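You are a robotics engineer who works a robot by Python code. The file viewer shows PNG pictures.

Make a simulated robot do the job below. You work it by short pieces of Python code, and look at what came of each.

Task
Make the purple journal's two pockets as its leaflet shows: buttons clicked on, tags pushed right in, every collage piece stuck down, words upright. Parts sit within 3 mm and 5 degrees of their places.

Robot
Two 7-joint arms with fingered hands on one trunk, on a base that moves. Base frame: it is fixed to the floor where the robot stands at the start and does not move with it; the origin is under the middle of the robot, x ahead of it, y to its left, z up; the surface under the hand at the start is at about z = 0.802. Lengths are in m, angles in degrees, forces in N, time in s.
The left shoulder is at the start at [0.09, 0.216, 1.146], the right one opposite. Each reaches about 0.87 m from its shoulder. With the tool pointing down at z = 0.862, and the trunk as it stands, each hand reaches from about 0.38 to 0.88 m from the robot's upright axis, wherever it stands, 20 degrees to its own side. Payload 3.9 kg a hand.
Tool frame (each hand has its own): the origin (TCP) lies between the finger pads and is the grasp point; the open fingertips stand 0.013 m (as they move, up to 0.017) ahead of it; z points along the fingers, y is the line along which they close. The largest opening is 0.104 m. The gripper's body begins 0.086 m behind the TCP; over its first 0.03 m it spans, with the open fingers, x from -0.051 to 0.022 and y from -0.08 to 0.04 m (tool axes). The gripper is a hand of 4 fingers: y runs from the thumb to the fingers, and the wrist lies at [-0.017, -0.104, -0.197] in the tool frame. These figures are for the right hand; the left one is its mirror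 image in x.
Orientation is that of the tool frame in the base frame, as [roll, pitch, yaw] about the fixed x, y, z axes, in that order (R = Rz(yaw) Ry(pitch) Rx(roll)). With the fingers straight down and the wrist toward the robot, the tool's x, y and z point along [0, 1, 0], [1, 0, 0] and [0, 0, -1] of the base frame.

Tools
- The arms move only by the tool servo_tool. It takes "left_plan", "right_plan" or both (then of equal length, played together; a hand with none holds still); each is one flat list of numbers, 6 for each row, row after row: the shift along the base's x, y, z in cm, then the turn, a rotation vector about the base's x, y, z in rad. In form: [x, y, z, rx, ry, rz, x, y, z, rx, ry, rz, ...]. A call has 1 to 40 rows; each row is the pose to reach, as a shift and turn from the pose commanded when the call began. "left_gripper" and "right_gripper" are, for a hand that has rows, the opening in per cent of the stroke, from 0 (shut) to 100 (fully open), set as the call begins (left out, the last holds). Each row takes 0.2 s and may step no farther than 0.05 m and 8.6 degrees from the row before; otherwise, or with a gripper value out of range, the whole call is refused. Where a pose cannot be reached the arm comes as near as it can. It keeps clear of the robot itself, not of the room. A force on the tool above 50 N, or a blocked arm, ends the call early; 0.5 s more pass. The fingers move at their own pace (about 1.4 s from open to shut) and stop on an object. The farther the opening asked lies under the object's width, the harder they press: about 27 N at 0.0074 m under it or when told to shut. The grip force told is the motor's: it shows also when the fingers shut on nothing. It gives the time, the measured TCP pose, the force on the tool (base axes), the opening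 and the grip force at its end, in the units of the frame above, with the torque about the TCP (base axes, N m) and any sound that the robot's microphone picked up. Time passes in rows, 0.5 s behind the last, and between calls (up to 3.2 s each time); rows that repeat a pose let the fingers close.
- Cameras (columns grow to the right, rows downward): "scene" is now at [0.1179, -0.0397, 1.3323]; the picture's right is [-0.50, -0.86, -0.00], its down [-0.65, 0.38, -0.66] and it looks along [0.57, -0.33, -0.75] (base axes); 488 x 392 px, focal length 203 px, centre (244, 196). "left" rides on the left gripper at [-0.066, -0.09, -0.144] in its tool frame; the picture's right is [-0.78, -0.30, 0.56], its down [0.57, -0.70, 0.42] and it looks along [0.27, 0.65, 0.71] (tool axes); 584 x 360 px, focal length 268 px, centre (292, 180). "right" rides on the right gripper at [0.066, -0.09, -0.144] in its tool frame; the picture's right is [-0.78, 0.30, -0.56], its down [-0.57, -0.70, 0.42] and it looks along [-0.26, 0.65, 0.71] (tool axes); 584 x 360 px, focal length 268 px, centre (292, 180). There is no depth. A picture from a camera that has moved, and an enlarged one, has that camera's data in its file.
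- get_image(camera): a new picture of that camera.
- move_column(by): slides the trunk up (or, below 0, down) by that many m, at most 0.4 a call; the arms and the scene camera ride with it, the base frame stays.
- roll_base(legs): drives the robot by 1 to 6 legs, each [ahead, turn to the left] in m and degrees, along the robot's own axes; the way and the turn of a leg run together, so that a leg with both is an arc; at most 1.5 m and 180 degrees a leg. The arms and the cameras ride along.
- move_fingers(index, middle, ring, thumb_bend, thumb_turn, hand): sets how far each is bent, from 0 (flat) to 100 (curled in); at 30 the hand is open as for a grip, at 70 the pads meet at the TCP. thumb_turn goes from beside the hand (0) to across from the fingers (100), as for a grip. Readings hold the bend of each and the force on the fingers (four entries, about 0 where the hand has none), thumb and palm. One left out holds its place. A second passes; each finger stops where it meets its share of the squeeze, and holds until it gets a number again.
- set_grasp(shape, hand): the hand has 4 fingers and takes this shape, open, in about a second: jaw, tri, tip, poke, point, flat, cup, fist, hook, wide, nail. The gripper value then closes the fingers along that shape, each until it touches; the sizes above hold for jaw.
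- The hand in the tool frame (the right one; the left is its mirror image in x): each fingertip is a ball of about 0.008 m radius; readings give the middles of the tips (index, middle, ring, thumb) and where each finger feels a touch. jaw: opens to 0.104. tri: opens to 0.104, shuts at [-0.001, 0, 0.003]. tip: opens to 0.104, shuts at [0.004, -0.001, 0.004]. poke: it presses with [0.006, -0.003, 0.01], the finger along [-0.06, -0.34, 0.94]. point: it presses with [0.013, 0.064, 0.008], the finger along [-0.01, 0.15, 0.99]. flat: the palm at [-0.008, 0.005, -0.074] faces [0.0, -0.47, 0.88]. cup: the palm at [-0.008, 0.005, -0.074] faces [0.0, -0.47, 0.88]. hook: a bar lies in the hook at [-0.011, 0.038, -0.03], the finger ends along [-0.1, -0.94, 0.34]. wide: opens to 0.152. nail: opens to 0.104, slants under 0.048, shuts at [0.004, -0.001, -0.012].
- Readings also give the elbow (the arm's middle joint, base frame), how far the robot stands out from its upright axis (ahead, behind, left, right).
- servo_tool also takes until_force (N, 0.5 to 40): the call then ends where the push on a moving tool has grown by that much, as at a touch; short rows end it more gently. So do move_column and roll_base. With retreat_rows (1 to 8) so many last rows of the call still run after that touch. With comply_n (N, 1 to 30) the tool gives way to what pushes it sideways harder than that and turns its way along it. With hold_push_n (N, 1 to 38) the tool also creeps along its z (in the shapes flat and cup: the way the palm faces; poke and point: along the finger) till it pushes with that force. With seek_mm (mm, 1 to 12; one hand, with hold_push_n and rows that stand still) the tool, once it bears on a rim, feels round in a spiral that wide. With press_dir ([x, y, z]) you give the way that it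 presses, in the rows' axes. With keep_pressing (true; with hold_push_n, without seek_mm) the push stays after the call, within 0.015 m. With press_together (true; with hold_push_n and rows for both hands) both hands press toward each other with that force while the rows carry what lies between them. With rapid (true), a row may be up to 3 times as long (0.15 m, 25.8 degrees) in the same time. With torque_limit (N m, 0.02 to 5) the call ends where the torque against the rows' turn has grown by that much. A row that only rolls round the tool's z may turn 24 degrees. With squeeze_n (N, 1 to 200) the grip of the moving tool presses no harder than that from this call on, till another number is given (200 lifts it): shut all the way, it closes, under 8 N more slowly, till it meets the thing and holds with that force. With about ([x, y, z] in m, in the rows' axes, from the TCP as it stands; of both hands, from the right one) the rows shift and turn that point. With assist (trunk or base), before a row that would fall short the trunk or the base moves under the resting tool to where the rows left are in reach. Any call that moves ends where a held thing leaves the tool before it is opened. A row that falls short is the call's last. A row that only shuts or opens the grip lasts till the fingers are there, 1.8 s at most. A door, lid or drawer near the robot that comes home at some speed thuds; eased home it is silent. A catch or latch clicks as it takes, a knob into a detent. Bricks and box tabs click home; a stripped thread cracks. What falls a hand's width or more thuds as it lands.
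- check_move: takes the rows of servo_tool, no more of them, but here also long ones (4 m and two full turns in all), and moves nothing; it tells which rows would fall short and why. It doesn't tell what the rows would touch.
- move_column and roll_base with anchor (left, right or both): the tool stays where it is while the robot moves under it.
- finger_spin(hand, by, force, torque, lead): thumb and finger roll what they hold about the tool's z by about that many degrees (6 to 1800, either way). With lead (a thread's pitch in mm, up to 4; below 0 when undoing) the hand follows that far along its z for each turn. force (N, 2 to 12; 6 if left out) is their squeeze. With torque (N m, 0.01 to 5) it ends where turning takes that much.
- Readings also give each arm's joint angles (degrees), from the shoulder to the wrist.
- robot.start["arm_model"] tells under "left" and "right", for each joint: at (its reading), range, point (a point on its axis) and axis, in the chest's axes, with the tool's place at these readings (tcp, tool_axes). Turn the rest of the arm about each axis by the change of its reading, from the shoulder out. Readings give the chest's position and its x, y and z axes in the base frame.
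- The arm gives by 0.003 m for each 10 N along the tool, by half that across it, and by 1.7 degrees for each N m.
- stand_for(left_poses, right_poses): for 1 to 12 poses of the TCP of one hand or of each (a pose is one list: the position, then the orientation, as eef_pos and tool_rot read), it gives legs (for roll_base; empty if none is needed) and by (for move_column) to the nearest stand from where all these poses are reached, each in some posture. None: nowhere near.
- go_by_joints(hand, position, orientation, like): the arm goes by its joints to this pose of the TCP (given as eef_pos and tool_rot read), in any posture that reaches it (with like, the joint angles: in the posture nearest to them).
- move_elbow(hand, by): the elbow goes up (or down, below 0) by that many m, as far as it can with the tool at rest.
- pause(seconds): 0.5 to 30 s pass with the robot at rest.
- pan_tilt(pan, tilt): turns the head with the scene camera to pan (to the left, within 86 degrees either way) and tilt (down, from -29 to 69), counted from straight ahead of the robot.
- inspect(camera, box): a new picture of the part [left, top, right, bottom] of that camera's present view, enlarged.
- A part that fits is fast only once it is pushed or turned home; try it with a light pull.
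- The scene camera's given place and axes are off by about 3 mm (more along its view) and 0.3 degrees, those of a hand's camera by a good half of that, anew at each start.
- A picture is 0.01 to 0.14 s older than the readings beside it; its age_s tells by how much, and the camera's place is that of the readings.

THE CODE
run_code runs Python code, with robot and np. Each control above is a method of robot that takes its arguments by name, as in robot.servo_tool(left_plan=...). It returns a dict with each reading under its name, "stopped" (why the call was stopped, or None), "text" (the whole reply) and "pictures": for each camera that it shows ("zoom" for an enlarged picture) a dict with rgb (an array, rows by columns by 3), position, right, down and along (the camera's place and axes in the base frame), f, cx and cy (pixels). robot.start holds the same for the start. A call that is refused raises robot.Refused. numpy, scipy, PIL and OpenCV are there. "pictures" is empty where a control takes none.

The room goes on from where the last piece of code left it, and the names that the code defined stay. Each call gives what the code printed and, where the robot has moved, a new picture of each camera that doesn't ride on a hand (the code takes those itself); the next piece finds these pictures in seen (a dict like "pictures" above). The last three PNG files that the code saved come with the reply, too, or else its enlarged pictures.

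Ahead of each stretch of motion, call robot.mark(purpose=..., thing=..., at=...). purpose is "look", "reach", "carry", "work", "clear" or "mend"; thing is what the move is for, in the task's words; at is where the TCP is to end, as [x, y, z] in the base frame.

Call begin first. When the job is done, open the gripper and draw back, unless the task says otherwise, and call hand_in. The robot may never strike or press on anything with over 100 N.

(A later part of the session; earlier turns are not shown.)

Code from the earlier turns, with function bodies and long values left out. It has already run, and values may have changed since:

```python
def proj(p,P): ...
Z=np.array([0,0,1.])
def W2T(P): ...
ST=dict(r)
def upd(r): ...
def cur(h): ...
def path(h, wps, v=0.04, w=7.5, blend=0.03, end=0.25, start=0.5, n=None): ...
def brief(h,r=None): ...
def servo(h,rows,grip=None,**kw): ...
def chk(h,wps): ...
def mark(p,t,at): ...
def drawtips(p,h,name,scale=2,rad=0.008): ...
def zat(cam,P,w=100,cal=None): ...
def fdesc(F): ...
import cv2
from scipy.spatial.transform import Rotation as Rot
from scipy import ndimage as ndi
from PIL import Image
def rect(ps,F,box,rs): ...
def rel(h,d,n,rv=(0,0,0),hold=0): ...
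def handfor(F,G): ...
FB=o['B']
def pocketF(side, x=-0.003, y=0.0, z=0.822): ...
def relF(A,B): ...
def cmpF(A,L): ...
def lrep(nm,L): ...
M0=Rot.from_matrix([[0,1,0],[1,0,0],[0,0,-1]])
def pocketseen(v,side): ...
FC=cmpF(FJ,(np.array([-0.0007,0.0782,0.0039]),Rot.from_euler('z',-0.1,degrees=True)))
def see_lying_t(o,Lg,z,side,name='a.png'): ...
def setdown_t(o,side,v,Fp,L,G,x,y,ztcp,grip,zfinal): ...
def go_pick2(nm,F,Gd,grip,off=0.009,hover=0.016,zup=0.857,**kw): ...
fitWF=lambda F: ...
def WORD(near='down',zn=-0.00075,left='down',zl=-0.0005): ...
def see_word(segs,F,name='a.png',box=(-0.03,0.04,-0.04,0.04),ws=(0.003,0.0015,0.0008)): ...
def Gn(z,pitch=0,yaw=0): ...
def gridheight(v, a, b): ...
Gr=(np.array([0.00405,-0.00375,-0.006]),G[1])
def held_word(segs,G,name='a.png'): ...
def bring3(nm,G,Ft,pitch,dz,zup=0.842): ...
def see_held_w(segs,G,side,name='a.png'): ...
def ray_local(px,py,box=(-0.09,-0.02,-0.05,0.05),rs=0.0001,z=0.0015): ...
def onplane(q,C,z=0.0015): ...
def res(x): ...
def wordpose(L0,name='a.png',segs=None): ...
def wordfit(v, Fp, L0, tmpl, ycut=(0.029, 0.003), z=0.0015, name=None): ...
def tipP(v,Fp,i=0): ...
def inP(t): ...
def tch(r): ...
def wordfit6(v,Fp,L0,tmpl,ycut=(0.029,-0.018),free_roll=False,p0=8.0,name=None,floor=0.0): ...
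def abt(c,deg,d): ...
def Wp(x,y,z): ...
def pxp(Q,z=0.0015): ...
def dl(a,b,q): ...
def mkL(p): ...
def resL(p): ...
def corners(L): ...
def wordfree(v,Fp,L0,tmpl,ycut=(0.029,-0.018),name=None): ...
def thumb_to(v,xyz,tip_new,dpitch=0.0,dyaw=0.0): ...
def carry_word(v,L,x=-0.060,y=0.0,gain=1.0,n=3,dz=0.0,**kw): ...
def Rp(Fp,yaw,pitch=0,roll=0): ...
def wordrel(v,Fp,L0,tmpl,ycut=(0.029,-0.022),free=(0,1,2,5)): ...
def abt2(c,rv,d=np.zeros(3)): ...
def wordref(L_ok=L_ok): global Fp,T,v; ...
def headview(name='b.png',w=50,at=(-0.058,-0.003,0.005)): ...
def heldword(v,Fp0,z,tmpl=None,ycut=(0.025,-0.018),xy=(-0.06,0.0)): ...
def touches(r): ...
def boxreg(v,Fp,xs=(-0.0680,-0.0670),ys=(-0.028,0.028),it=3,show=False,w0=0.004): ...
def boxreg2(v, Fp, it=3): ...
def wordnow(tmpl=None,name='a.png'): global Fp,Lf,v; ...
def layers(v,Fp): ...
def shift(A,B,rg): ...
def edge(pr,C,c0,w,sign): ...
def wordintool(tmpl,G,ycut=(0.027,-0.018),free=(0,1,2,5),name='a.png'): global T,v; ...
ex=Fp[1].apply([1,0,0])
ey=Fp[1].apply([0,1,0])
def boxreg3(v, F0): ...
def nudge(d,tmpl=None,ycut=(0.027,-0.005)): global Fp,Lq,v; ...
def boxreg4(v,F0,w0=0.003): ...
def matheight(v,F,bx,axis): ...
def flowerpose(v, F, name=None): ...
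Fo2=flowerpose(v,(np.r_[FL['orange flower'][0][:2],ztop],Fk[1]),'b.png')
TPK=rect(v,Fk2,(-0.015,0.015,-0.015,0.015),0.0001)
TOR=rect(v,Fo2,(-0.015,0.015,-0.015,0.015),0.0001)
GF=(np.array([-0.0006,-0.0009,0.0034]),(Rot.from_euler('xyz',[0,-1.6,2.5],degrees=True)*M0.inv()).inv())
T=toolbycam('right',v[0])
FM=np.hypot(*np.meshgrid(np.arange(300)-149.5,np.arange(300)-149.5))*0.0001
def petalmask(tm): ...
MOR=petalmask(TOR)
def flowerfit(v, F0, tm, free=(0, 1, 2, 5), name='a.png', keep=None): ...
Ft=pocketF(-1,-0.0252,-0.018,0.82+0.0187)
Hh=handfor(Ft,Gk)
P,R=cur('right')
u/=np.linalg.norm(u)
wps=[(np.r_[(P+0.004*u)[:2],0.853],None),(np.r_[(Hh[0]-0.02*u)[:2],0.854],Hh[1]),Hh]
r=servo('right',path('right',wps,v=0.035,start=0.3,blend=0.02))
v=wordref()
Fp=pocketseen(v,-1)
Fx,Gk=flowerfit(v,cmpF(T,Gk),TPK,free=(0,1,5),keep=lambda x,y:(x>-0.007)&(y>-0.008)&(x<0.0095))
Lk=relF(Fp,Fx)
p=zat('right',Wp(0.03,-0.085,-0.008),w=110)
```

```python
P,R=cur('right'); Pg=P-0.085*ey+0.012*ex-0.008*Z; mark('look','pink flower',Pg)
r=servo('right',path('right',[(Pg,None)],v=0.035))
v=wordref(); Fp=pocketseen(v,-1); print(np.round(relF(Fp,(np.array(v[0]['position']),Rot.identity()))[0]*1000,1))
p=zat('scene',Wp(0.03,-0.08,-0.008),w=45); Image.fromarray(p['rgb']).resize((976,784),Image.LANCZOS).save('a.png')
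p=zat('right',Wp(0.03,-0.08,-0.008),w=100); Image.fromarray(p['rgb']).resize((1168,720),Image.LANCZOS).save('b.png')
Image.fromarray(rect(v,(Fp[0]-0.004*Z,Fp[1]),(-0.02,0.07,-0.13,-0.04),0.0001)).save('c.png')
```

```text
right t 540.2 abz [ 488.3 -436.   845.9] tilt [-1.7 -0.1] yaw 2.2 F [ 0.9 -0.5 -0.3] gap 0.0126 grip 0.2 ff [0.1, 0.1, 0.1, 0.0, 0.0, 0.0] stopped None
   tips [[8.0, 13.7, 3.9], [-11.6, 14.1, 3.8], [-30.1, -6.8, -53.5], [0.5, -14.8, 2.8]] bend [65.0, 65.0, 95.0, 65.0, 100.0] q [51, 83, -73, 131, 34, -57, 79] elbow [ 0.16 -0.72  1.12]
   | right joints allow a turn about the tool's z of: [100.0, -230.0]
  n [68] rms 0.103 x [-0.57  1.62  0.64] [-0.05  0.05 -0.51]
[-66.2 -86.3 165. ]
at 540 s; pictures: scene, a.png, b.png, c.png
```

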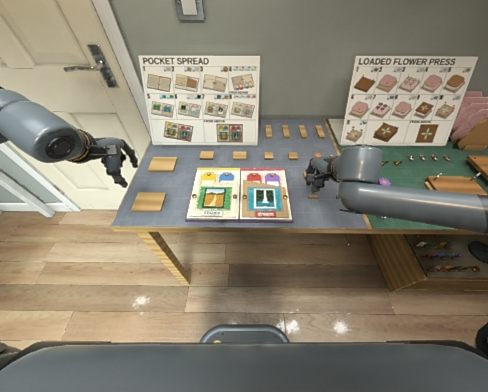

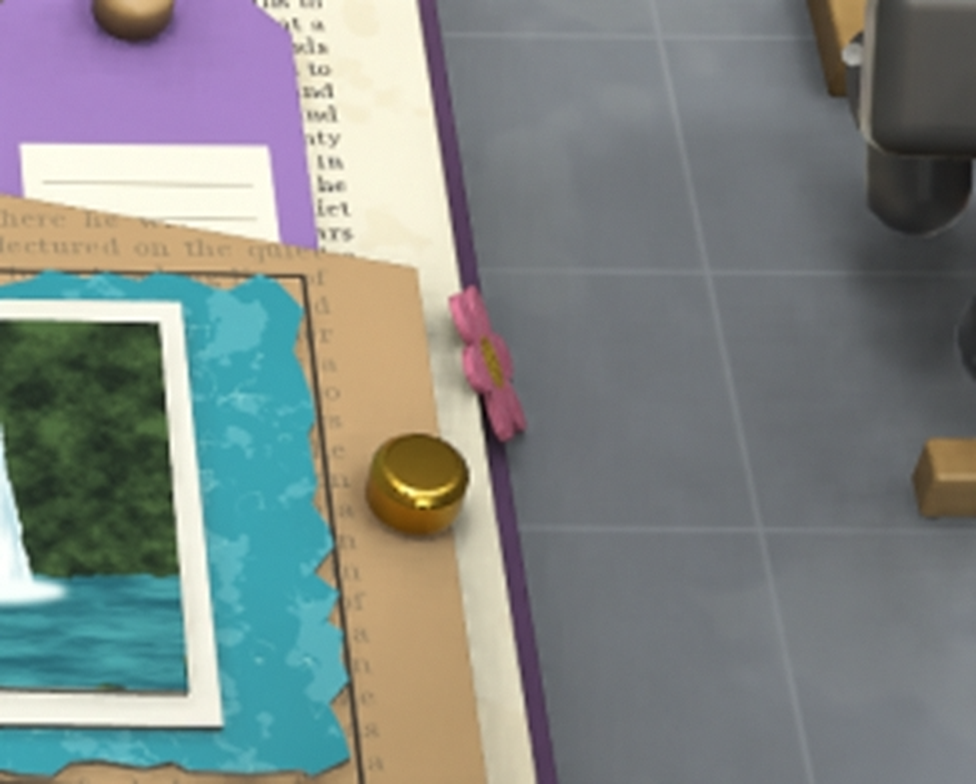

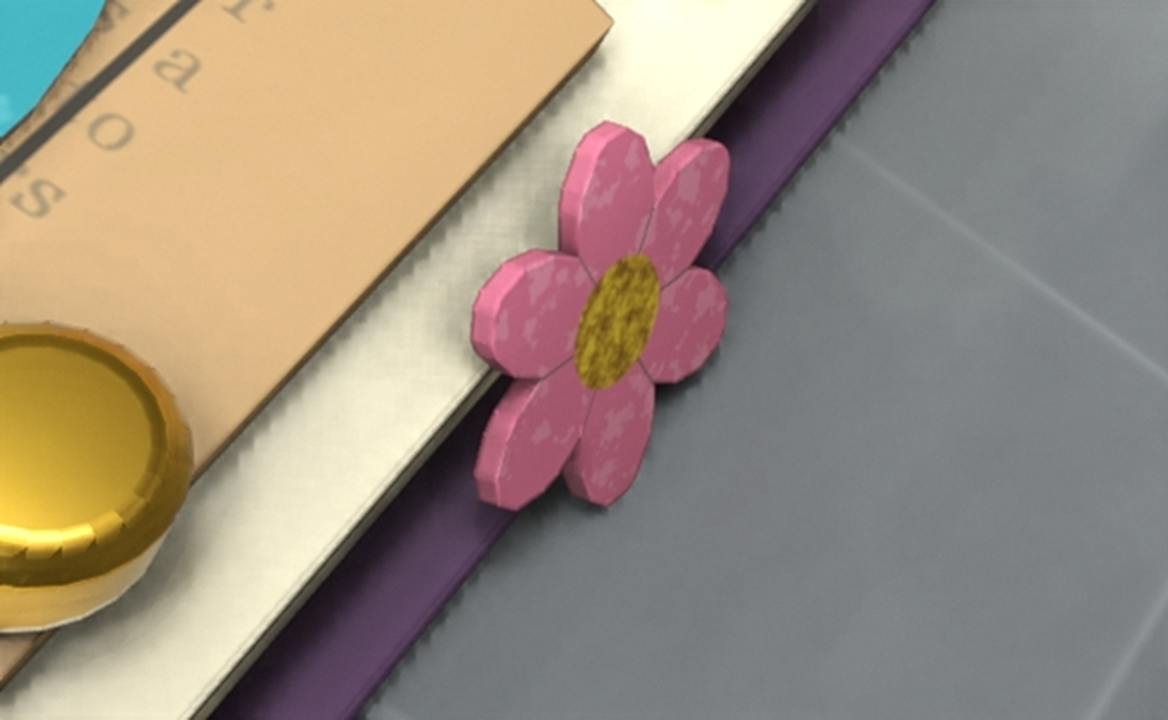

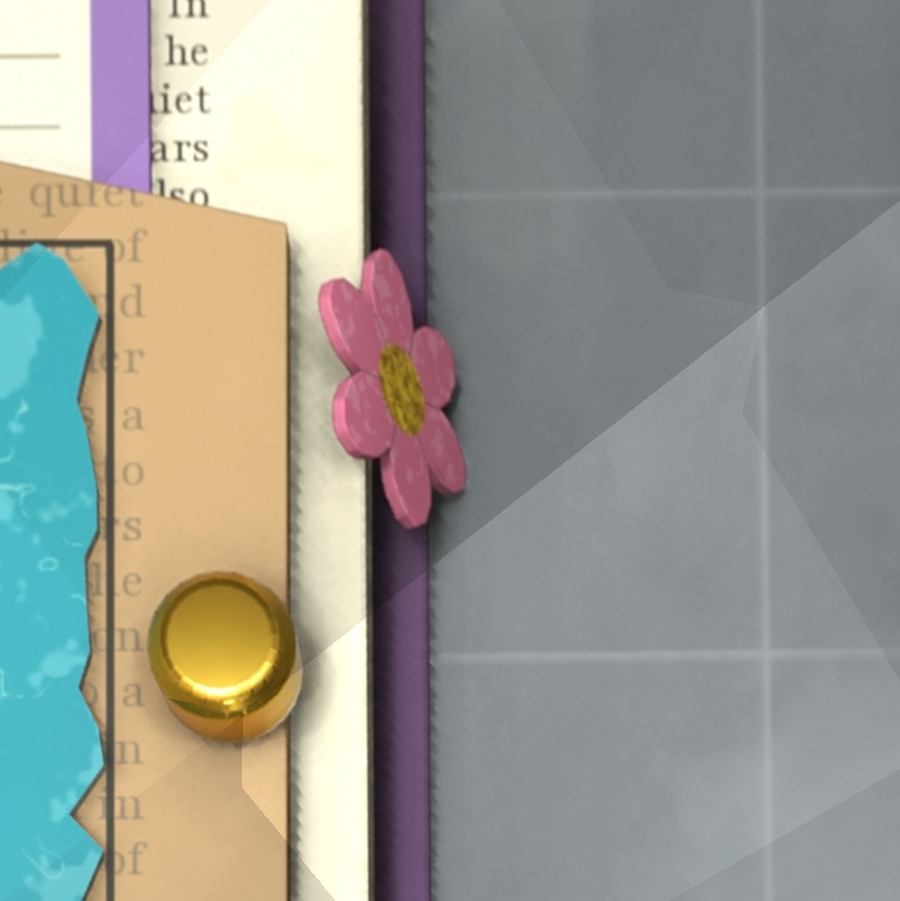

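```python
vh=[zat('scene',Wp(0.03,-0.08,-0.008),w=81)]
def ncc_fl(v,F,tm,W=None):
    W=ndi.binary_erosion(MOR,iterations=3) if W is None else W; a=rect(v,F,(-0.015,0.015,-0.015,0.015),0.0001).astype(np.float32); o=[]
    for im in (a,tm.astype(np.float32)):
        g=im[...,1]*W; Wf=W.astype(np.float32); b=cv2.GaussianBlur(g,(0,0),2)/np.maximum(cv2.GaussianBlur(Wf,(0,0),2),1e-3); c=cv2.GaussianBlur(g,(0,0),14)/np.maximum(cv2.GaussianBlur(Wf,(0,0),14),1e-3); m=W&(FM>0.0047); x=(b/np.maximum(c,5)-1)[m]; o.append(x/np.linalg.norm(x))
    return float(o[0]@o[1])
# petal tips and middle, read off the plan view at z=-4 mm
cam=relF(Fp,(np.array(v[0]['position']),Rot.identity()))[0]
obs=np.array([[340,281],[381,251],[441,330],[459,491],[416,526],[358,452]],float)
def pxq(Q,z=-0.004):
    k=(cam[2]-z)/(cam[2]-Q[:,2]); S_=cam+(Q-cam)*k[:,None]; return np.c_[(-0.04-S_[:,1])/1e-4,(0.07-S_[:,0])/1e-4]
th=np.radians(np.arange(0,360,0.5)); 
from scipy.ndimage import distance_transform_edt
im=rect(v,(Fp[0]-0.004*Z,Fp[1]),(-0.02,0.07,-0.13,-0.04),0.0001).astype(float); yel=(im[...,1]-im[...,2]>30)&(im[...,0]>60); yel[:, :370]=False; yel[:,440:]=False; yel[:330]=False; yel[450:]=False; yel=ndi.binary_fill_holes(ndi.binary_closing(yel,iterations=3)); cy,cx=ndi.center_of_mass(yel); print(cx,cy)
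c4=np.array([0.07-cy*1e-4,-0.04-cx*1e-4,-0.004]); c0=cam+(c4-cam)*(cam[2]+0.0065)/(cam[2]+0.004)
res=[]
for inc in (55,60,65):
  for psi in range(0,360,4):
    Rf=Rot.from_euler('x',inc,degrees=True)*Rot.from_euler('z',psi,degrees=True); F=cmpF(Fp,(c0,Rf)); res.append((ncc_fl(v,F,TOR),inc,psi,ncc_fl(v,F,TOR[:,::-1].copy())))
res=np.array(res); print(res[np.argsort(-res[:,0])[:4]],res[np.argsort(-res[:,3])[:2]],c0)
```

```text
401.4401981599434 389.1291578202406
[[  0.51342463  60.         344.           0.13474213]
 [  0.46318239  60.          44.           0.45733809]
 [  0.46300232  60.         104.           0.45121786]
 [  0.44970062  55.         340.           0.30044633]] [[  0.46318239  60.          44.           0.45733809]
 [  0.46300232  60.         104.           0.45121786]] [ 0.03252681 -0.08005346 -0.0065    ]
at 540 s; pictures: 4735_zoom.png
```

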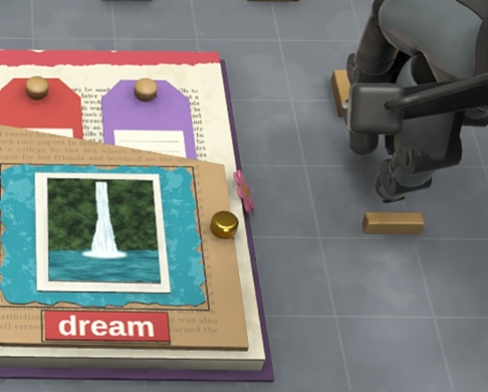

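```python
F0=cmpF(Fp,(c0,Rot.from_euler('x',60,degrees=True)*Rot.from_euler('z',-16,degrees=True)))
def fit6(v,F0,tm,W,free=range(6),iters=(5,3,1.5)):
    cam=np.array(v[0]['position']); ray=(cam-F0[0])/np.linalg.norm(cam-F0[0]); e1=np.cross(ray,Z); e1/=np.linalg.norm(e1); e2=np.cross(ray,e1); bx=(-0.015,0.015,-0.015,0.015); free=list(free)
    mk=lambda p:(F0[0]+(p[0]*e1+p[1]*e2+p[2]*ray)/1000,F0[1]*Rot.from_euler('xyz',p[3:],degrees=True)); p=np.zeros(6); st=np.array([0.1,0.1,0.8,0.7,0.7,0.5]); Wf=W.astype(np.float32)
    for sg in iters:
        def ft(a):
            a=a.astype(np.float32); o=[]
            for ch in (a[...,1]/(a[...,0]+5),a[...,2]/(a[...,0]+5)):
                b=cv2.GaussianBlur(ch*Wf,(0,0),sg)/np.maximum(cv2.GaussianBlur(Wf,(0,0),sg),1e-3); c=cv2.GaussianBlur(ch*Wf,(0,0),30)/np.maximum(cv2.GaussianBlur(Wf,(0,0),30),1e-3); o.append((b-c)[W][::2])
            o=np.concatenate(o); return o/np.linalg.norm(o)
        t=ft(tm); res=lambda p:ft(rect(v,mk(p),bx,0.0001))-t
        for it in range(8):
            r0=res(p); J=np.stack([(res(p+np.eye(6)[i]*st[i])-res(p-np.eye(6)[i]*st[i]))/(2*st[i]) for i in free],1); p[free]-=np.linalg.lstsq(J,r0,rcond=None)[0]
    print('res %.3f'%np.linalg.norm(res(p)),np.round(p,2)); return mk(p)
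yy,xx=np.meshgrid(0.015-(np.arange(300)+0.5)*1e-4,0.015-(np.arange(300)+0.5)*1e-4); WPK=ndi.binary_erosion(MOR,iterations=2)&~((xx<-0.002)&(yy<-0.0005)&(xx+yy<-0.0105))
Ff=fit6(v,F0,TPK,WPK); Lk=relF(Fp,Ff); n_=Lk[1].apply([0,0,1]); print(np.round(Lk[0]*1000,1),'normal',np.round(n_,3),'incl',np.degrees(np.arccos(n_[2])),'psi',Lk[1].as_euler('ZXZ',degrees=True))
Image.fromarray(np.hstack([rect(v,Ff,(-0.015,0.015,-0.015,0.015),0.00005),cv2.resize(TPK,(600,600))])).save('a.png')
# check against the head camera
Fh=pocketseen(vh,-1); Q=cmpF(Fh,Lk); pts=Q[0]+Q[1].apply([[0,0,0]]+[[0.0128*np.sin(a),0.0128*np.cos(a),0] for a in np.radians(np.arange(0,360,60))]); im=cv2.resize(vh[0]['rgb'],None,fx=4,fy=4,interpolation=cv2.INTER_CUBIC)
for q in pts: uv=proj(vh[0],q); cv2.circle(im,(int(uv[0]*4),int(uv[1]*4)),3,(0,255,0),-1)
Image.fromarray(im[550:1000,750:1200]).resize((900,900)).save('b.png')
print('lowest rim',np.round((Lk[0]+0.0125*np.array([0,-n_[2],n_[1]])/np.hypot(n_[1],n_[2])-0.0013*n_)*1000,1))
```

```text
res 0.210 [-0.08  0.11 -2.15 -1.83 -0.18 -1.89]
[ 33.5 -80.1  -8.4] normal [ 0.007 -0.85   0.527] incl 58.204762164658696 psi [  0.46250861  58.20476216 -18.12600583]
  n [119] rms 0.094 x [1.11 1.4  0.11] [ 0.02 -0.05 -0.52]
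lowest rim [ 33.5 -85.5 -19.7]
at 540 s; pictures: a.png, b.png
```

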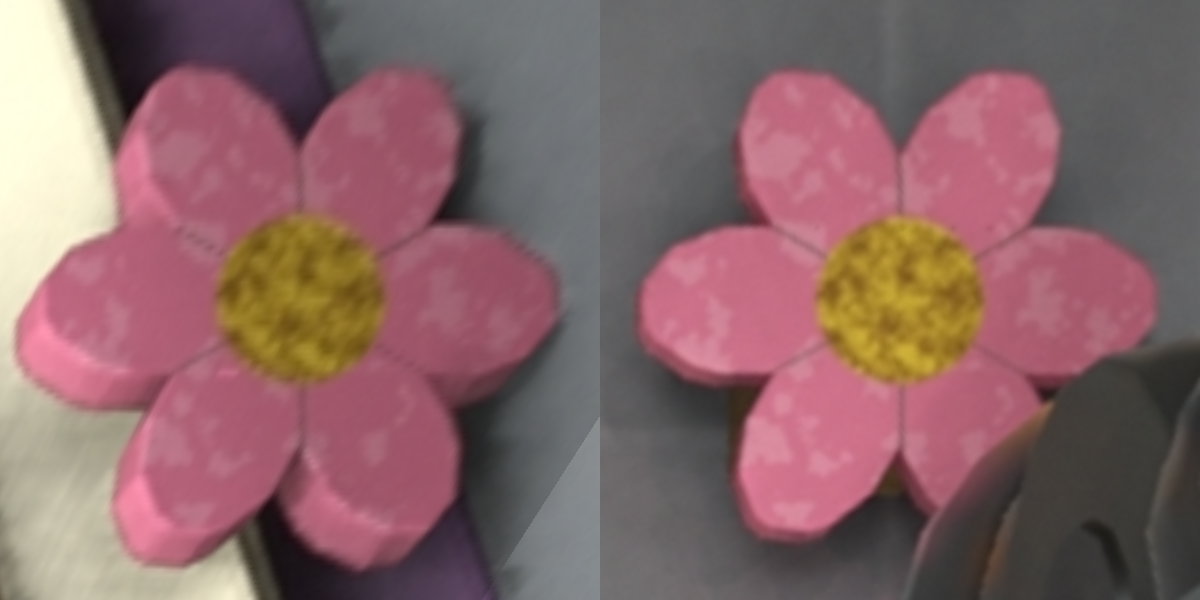

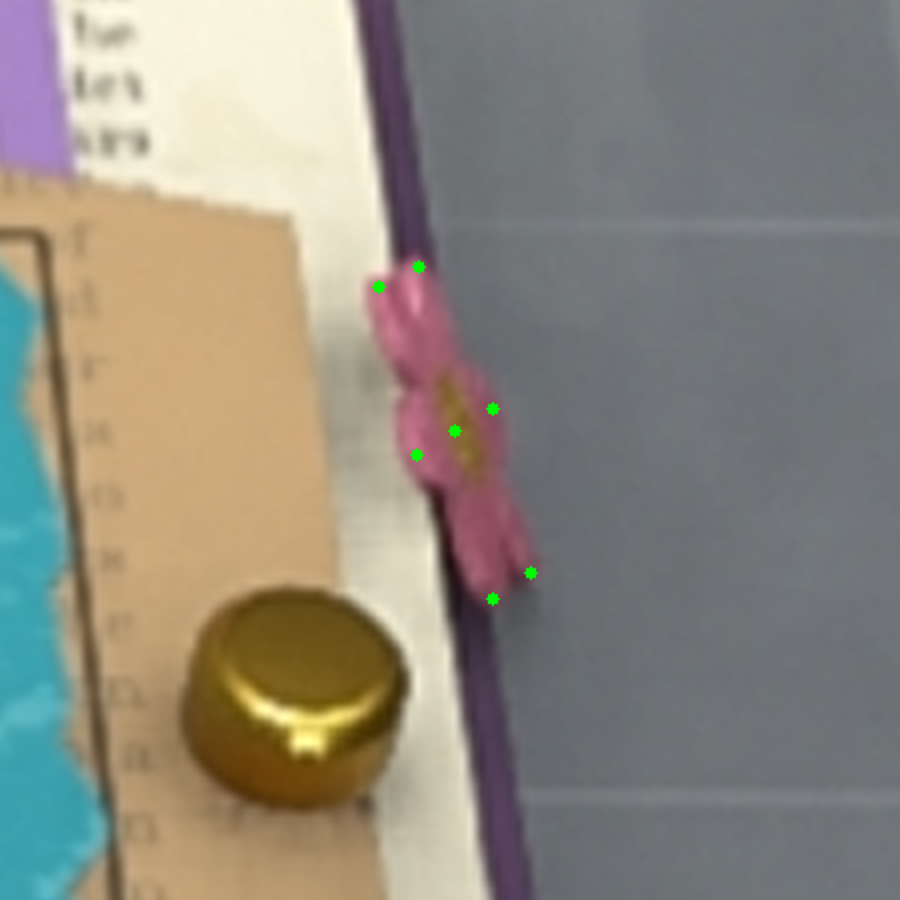

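```python
print(M0.as_matrix().round(2))
```

```text
[[ 0.  1.  0.]
 [ 1.  0.  0.]
 [ 0.  0. -1.]]
at 540 s; pictures: none, as the robot has not moved
```

```python
p=robot.get_image(camera='scene')['pictures']['scene']; Image.fromarray(p['rgb']).resize((1464,1176),Image.LANCZOS).save('a.png')
p=robot.get_image(camera='right')['pictures']['right']; Image.fromarray(p['rgb']).resize((1168,720),Image.LANCZOS).save('b.png')
headview('c.png',w=60,at=(0.02,-0.07,0.0))
print(ST.keys()); print(Lk[0], Lk[1].as_matrix()); print(fdesc(Fp), fdesc(Ff), fdesc(FB), fdesc(FC), fdesc(Fo2))
```

```text
dict_keys(['stopped', 'text', 't', 'left_eef_pos', 'left_tool_rot', 'left_wrist_force', 'left_torque', 'left_finger_gap', 'left_gripper_force', 'left_shape', 'left_bend', 'left_finger forces', 'left_fingertips', 'left_joint angles', 'left_elbow', 'right_eef_pos', 'right_tool_rot', 'right_wrist_force', 'right_torque', 'right_finger_gap', 'right_gripper_force', 'right_shape', 'right_bend', 'right_finger forces', 'right_fingertips', 'right_joint angles', 'right_elbow', 'trunk travel left (down, up)', 'robot x, y, heading', 'stands out', 'chest position', 'chest axes', 'head pan, tilt', 'pictures', "left joints allow a turn about the tool's z of", 'left_mean force', 'left_touch', 'right_mean force', 'stopped in row 4 (left hand)', "right joints allow a turn about the tool's z of", 'right_touch', 'stopped in row 8 (right hand)', 'heard', 'stopped in row 10 (right hand)', 'stopped in row 5 (right hand)', 'stopped in row 12 (right hand)', 'stopped in row 15 (right hand)', 'stopped in row 2 (right hand)', 'stopped in row 1 (right hand)', 'stopped in row 3 (right hand)', 'stopped in row 4 (right hand)'])
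[ 0.03351242 -0.08006847 -0.00841665] [[ 0.95166684  0.30705562  0.00686087]
 [-0.15624113  0.50323329 -0.8499088 ]
 [-0.26442189  0.80775807  0.52688515]]
[ 459.85 -290.7   820.81    0.03   -0.04   -0.76] [ 492.3  -371.2   812.38   57.77    9.02  -16.79] [ 460.41 -292.33  820.17    0.08   -0.09   -0.25] [ 461.33 -135.46  819.92    0.      0.     -0.36] [ 671.21 -505.68  813.49    0.      0.      0.  ]
at 540 s; pictures: a.png, b.png, c.png
```

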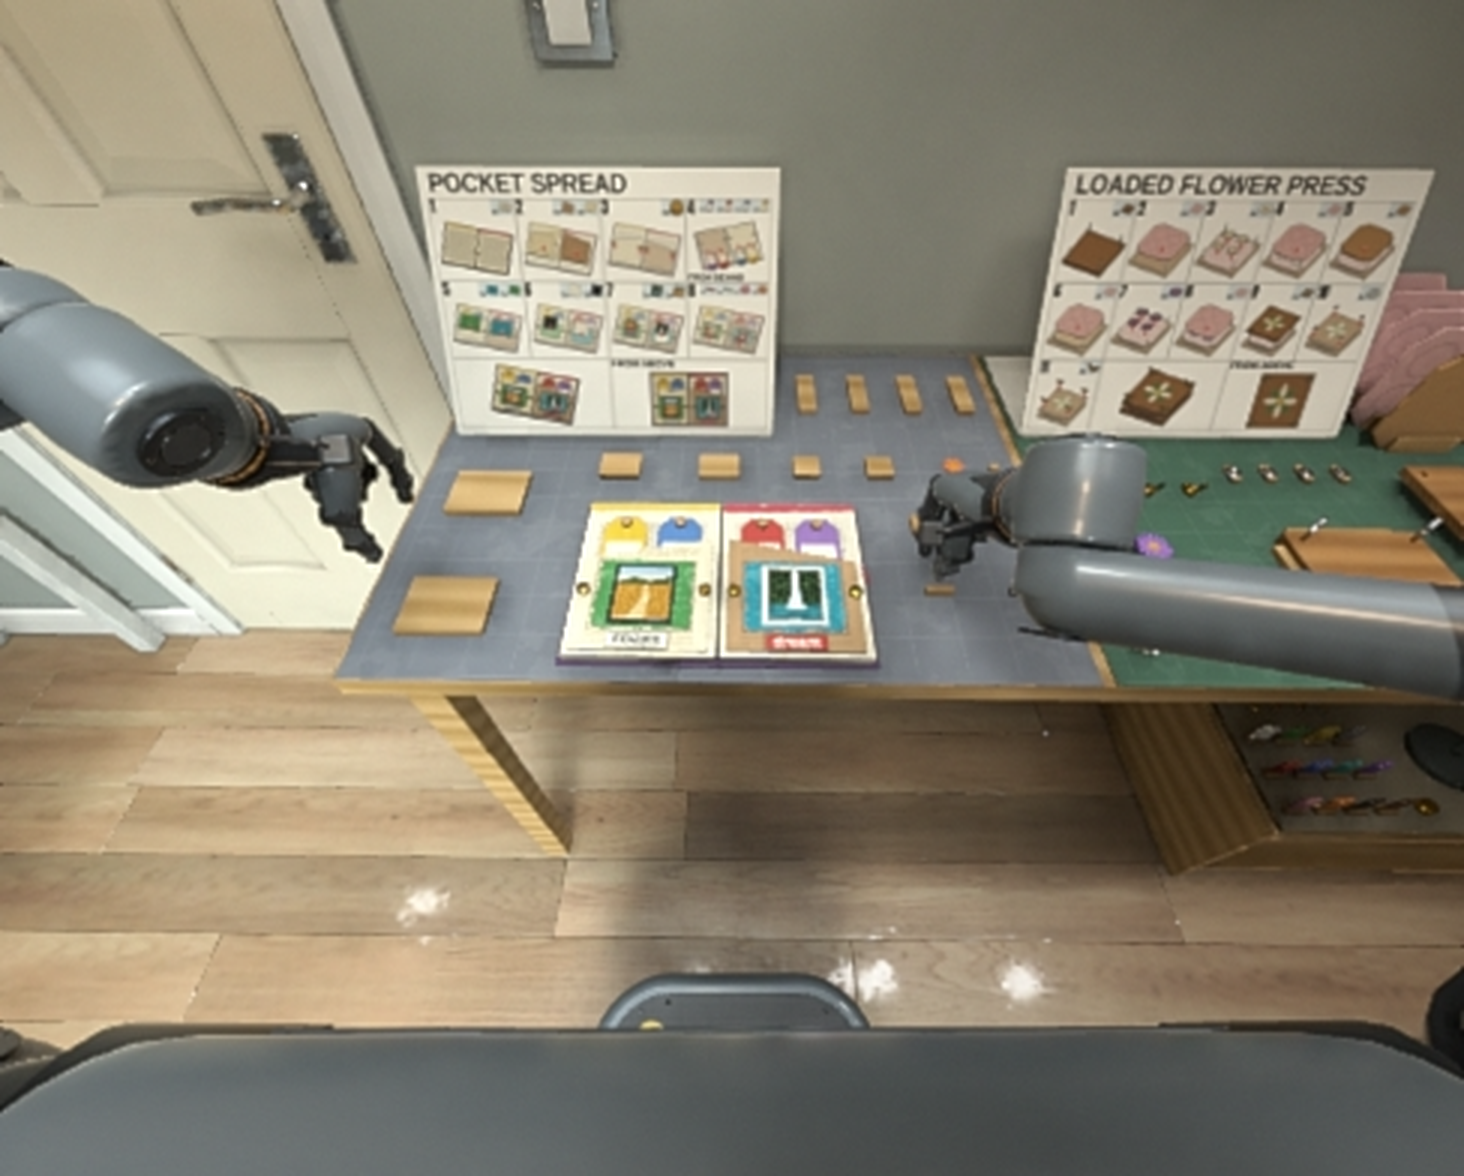

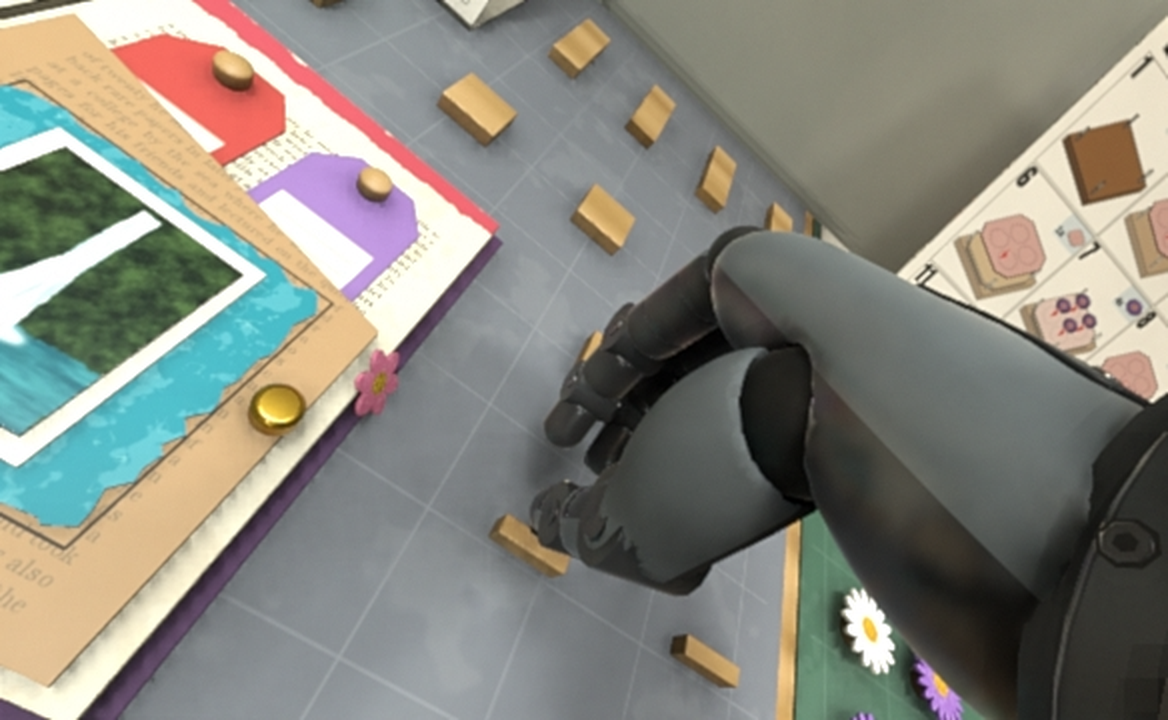

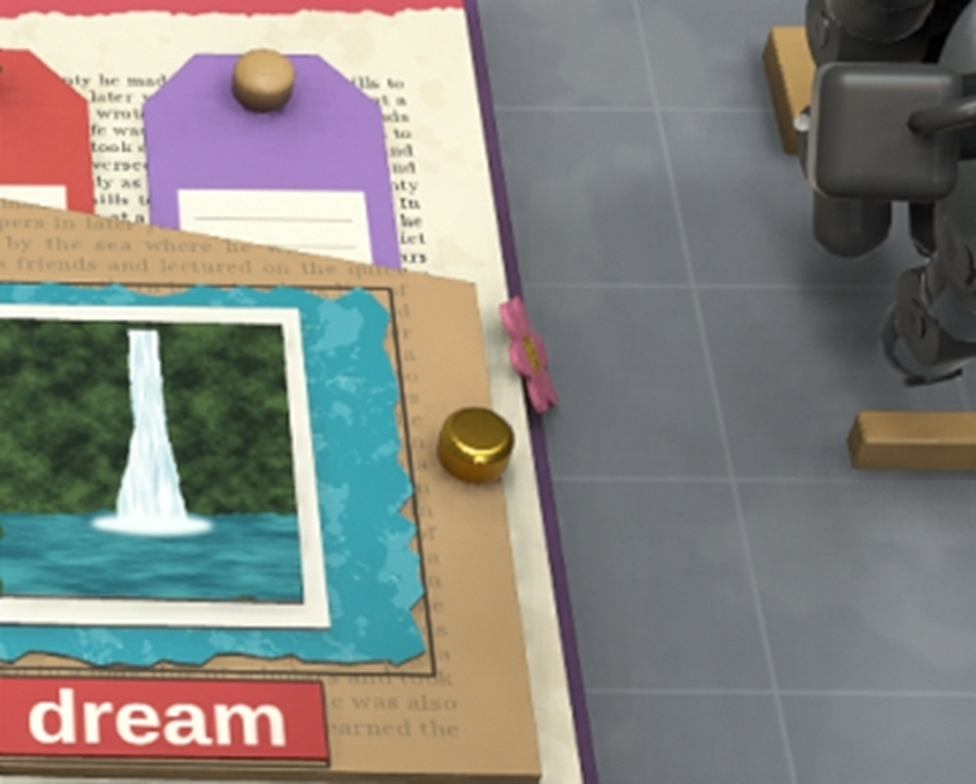

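```python
import types
out=[]
for k,val in list(globals().items()):
    if k.startswith('_'): continue
    if isinstance(val,tuple) and len(val)==2 and isinstance(val[1],Rot):
        out.append(f"{k}:{np.round(np.array(val[0])*1000,1).tolist()}{np.round(val[1].as_euler('xyz',degrees=True),1).tolist()}")
print('\n'.join(out))
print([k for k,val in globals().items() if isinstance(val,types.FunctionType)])
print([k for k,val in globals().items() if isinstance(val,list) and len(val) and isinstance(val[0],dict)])
```

```text
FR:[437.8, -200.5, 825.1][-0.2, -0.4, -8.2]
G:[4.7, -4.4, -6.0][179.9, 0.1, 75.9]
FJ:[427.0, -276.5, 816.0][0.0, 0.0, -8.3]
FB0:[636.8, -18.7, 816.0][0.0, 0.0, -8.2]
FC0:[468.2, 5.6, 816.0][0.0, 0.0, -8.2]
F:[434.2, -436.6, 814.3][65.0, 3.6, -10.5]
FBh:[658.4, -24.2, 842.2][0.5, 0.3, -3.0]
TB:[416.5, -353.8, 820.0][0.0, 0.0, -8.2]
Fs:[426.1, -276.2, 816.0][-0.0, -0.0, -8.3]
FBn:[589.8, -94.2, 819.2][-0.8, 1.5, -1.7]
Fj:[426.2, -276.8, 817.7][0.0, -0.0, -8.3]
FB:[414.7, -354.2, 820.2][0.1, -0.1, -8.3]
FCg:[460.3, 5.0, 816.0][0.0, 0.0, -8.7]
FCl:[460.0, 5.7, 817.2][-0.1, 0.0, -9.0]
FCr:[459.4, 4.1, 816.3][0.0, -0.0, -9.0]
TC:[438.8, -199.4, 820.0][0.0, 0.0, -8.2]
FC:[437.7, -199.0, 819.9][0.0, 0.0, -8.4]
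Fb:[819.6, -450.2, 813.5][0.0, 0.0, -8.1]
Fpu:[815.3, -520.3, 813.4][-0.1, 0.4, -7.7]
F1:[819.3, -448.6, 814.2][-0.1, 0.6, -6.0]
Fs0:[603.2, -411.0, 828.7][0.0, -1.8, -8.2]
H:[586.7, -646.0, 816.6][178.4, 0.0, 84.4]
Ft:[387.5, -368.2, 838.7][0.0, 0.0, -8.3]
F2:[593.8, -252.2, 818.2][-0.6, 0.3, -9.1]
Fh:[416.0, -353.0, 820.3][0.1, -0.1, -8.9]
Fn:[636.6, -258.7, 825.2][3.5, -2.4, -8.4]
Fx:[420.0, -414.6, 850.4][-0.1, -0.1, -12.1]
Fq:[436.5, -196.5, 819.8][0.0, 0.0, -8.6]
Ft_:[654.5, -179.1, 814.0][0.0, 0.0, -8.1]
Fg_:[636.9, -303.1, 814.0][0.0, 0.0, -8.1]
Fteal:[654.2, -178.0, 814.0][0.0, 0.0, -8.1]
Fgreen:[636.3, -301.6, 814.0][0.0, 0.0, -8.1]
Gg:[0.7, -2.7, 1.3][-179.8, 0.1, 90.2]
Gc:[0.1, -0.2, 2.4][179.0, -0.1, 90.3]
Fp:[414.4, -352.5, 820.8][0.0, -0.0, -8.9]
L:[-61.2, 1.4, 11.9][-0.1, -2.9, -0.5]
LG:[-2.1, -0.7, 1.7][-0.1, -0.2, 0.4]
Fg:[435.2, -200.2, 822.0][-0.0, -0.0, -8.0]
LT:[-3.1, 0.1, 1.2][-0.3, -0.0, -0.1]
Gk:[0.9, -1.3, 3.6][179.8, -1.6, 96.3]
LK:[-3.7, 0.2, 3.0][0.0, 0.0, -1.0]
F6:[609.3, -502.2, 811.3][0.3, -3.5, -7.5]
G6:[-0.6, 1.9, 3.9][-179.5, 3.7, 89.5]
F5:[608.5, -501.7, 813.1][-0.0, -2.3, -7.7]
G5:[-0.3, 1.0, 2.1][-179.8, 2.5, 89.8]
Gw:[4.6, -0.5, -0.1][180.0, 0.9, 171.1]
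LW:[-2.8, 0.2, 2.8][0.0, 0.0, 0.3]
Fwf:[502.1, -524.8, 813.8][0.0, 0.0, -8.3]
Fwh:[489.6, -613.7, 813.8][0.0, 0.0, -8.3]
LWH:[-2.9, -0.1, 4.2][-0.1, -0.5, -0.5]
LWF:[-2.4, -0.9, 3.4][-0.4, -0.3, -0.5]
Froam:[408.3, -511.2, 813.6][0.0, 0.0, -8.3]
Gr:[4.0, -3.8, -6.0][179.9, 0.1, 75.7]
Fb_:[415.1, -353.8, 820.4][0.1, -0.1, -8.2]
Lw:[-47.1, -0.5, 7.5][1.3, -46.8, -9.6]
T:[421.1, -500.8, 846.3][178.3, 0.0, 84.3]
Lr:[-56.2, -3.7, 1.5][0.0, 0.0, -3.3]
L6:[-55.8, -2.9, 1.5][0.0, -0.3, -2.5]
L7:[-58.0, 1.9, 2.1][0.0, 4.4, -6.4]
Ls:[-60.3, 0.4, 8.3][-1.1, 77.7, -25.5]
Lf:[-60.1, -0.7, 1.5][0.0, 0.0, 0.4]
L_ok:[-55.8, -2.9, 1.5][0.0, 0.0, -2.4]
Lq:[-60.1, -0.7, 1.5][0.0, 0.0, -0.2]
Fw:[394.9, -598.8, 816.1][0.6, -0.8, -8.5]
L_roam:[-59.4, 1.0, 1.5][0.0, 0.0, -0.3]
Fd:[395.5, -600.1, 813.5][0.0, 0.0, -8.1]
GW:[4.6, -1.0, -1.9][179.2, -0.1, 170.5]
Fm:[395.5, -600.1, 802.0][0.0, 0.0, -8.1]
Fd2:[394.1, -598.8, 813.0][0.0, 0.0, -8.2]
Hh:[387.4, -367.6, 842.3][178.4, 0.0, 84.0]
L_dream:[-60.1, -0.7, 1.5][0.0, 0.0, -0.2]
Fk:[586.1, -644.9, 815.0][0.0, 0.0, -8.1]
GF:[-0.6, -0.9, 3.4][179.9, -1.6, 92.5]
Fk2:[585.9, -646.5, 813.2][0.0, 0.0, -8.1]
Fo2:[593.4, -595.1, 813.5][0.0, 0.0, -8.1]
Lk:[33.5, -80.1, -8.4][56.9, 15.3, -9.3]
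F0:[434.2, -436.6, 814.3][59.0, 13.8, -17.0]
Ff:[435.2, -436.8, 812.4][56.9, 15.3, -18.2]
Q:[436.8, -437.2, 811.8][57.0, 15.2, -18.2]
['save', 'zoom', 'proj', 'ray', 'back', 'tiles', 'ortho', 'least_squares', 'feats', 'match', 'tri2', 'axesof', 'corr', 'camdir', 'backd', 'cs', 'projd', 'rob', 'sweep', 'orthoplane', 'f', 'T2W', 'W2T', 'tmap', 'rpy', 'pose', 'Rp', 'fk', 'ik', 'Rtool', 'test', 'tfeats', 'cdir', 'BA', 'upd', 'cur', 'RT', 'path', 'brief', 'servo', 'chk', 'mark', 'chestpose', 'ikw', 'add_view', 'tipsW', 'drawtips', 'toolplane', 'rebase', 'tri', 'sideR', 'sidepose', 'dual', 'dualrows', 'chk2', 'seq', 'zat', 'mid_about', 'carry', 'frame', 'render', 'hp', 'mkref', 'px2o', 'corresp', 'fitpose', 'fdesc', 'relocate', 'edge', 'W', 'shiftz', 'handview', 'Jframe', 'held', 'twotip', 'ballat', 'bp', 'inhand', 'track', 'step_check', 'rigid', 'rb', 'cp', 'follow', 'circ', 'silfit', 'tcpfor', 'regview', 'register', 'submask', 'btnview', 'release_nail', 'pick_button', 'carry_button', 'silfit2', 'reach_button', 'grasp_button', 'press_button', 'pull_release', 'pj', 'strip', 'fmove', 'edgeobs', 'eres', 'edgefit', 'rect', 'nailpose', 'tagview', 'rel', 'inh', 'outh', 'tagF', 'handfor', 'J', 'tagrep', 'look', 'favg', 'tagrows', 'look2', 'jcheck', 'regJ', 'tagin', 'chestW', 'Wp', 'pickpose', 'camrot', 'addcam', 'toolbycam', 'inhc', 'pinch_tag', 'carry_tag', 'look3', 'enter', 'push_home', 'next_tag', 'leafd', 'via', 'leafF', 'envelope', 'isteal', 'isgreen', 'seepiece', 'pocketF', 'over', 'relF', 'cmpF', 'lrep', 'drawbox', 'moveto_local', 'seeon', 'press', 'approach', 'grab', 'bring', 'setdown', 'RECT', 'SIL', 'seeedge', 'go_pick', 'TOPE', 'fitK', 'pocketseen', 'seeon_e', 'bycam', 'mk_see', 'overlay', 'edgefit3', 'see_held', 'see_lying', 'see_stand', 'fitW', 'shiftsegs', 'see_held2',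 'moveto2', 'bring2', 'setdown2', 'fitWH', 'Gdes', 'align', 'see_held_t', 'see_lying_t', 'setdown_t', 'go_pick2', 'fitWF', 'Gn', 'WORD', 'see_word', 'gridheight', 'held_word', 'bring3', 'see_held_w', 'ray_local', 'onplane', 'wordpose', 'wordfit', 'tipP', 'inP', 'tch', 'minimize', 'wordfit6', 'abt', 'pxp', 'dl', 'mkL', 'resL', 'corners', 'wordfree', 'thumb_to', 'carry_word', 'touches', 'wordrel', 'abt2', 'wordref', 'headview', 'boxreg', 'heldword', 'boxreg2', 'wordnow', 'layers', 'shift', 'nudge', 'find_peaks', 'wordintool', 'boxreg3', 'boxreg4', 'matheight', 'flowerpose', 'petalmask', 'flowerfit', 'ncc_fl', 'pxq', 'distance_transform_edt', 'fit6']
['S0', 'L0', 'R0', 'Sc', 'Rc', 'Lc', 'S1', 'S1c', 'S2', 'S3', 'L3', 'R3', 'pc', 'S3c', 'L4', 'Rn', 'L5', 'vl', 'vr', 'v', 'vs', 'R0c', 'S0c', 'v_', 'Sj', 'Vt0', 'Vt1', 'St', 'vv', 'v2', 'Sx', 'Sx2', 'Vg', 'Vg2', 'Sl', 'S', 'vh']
at 540 s; pictures: none, as the robot has not moved
```

```python
GN=(np.array([0.005,-0.0015,-0.006]),Gr[1])
Ho=handfor(Fo2,GN); print(np.round(W2T(Ho[0])*1000,1))
pre=Ho[0]+0.016*Z
mark('reach','orange flower',Ho[0])
r=upd(robot.set_grasp(shape='nail',hand='right')); brief('right',r)
P,_=cur('right')
r=servo('right',path('right',[(np.r_[(0.15*P+0.85*pre)[:2],0.848],Ho[1]),(pre,None)],v=0.035,blend=0.03,start=0.4,end=0.15),grip=28)
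v=wordref()
Fo3,G_=flowerfit(v,Fo2,TOR,free=(0,1,5),name='a.png'); print(fdesc(Fo3))
p=zat('right',T[0]+T[1].apply([0.005,-0.0015,0.0]),w=130); Image.fromarray(p['rgb']).resize((1168,720),Image.LANCZOS).save('b.png')
p=robot.get_image(camera='right')['pictures']['right']; Image.fromarray(p['rgb']).resize((1168,720),Image.LANCZOS).save('c.png')
```

```text
[ 671.4 -510.9  807.5]
right t 541.1 abz [ 488.3 -435.6  845.8] tilt [-1.7 -0.1] yaw 2.2 F [ 0.2  0.7 -0.1] gap 0.0958 grip 0.0 ff [0.0, 0.0, 0.0, 0.0, 0.1, 0.1] stopped None
   tips [[11.5, 55.0, 4.0], [-11.5, -3.4, -43.6], [-30.1, -6.8, -53.5], [-0.4, -57.5, 1.7]] bend [32.0, 92.0, 95.0, 34.0, 98.0] q [51, 83, -73, 132, 34, -57, 79] elbow [ 0.16 -0.72  1.12]
right t 543.3 abz [ 670.  -510.   824.5] tilt [0.3 0. ] yaw -13.9 F [-0.7 -0.2 -0.1] gap 0.0295 grip 0.0 ff [0.0, 0.0, 0.0, 0.1, 0.0, 0.0] stopped None
   tips [[9.9, 20.9, -11.7], [-11.4, -2.7, -46.0], [-30.1, -6.8, -53.5], [1.2, -23.8, -12.6]] bend [71.0, 93.0, 95.0, 50.0, 100.0] q [61, 60, -73, 85, 48, -56, 67] elbow [ 0.25 -0.65  1.08]
   | right joints allow a turn about the tool's z of: [80.0, -80.0]
res 0.391 step [-0.72  1.13  0.    0.    0.    0.21] in tool [ 7.25 -2.43  9.71] world rpy [0.  0.  0.2]
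[ 670.49 -504.56  813.49    0.      0.      0.21]
at 543 s; pictures: scene, a.png, b.png, c.png
```

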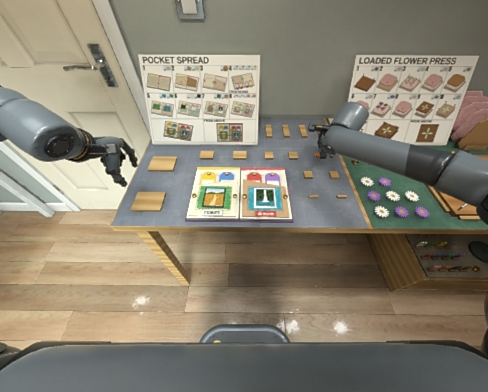

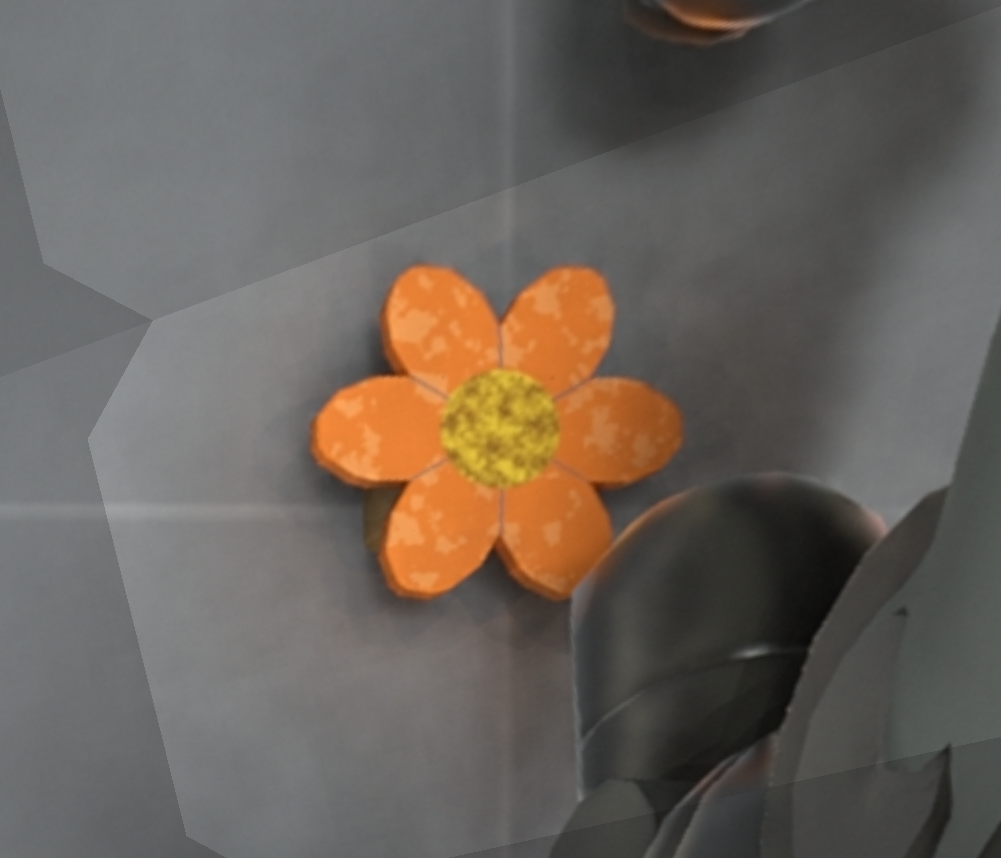

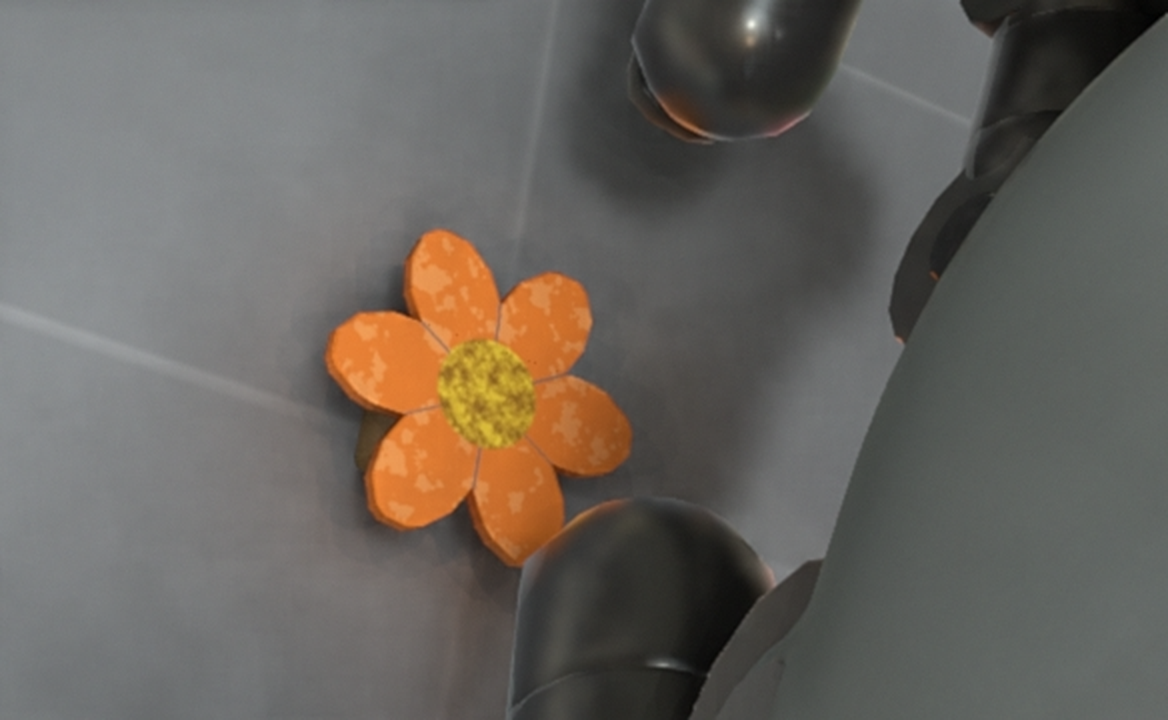

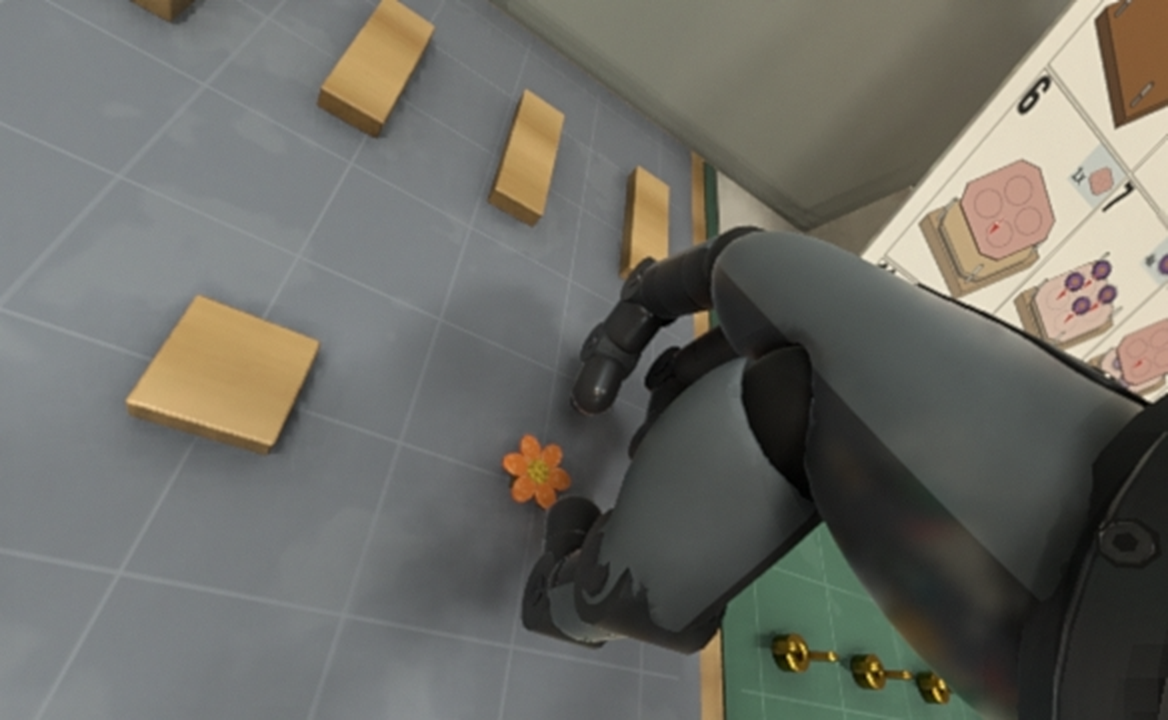

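```python
Fm=(np.r_[Fo3[0][:2],0.802],Fo3[1])
Image.fromarray(rect(v,Fm,(-0.08,0.08,-0.03,0.13),0.00016)).save('a.png')
for bx,ax in (((-0.045,-0.03,-0.005,0.125),0),((0.022,0.04,-0.01,0.125),0),((-0.07,0.07,0.03,0.045),1)):
    try: matheight(v,Fo3,bx,ax)
    except Exception as e: print(e)
F_,G_=flowerfit(v,Fo3,TOR,free=(0,1,2,5),name=None); print(fdesc(F_))
print(T[0]-cur('right')[0], (T[1]*cur('right')[1].inv()).as_rotvec(degrees=True))
p=zat('right',T[0]+T[1].apply([0.005,-0.0015,-0.005]),w=100); drawtips(p,'right','b.png')
```

```text
code278:5: RuntimeWarning: invalid value encountered in scalar divide
  n=round((cs_[0]-cs_[-1])/0.05); dz=H-H*0.05*n/(cs_[0]-cs_[-1]); print(np.round(cs_*1000,2),'mat higher by',round(dz*1000,2)); return dz
[121.32] mat higher by nan
[93.22 43.66 -6.39] mat higher by -0.65
[ 48.87  -0.9  -50.76] mat higher by -0.61
res 0.379 step [-0.01  0.01 -1.01  0.    0.    0.03] in tool [ 6.88 -1.86 10.72] world rpy [0.  0.  0.2]
[ 670.94 -505.05  812.48    0.      0.      0.24]
[ 0.00081243 -0.00234454 -0.00131153] [0.00877491 0.05936534 0.07101136]
at 543 s; pictures: a.png, b.png
```

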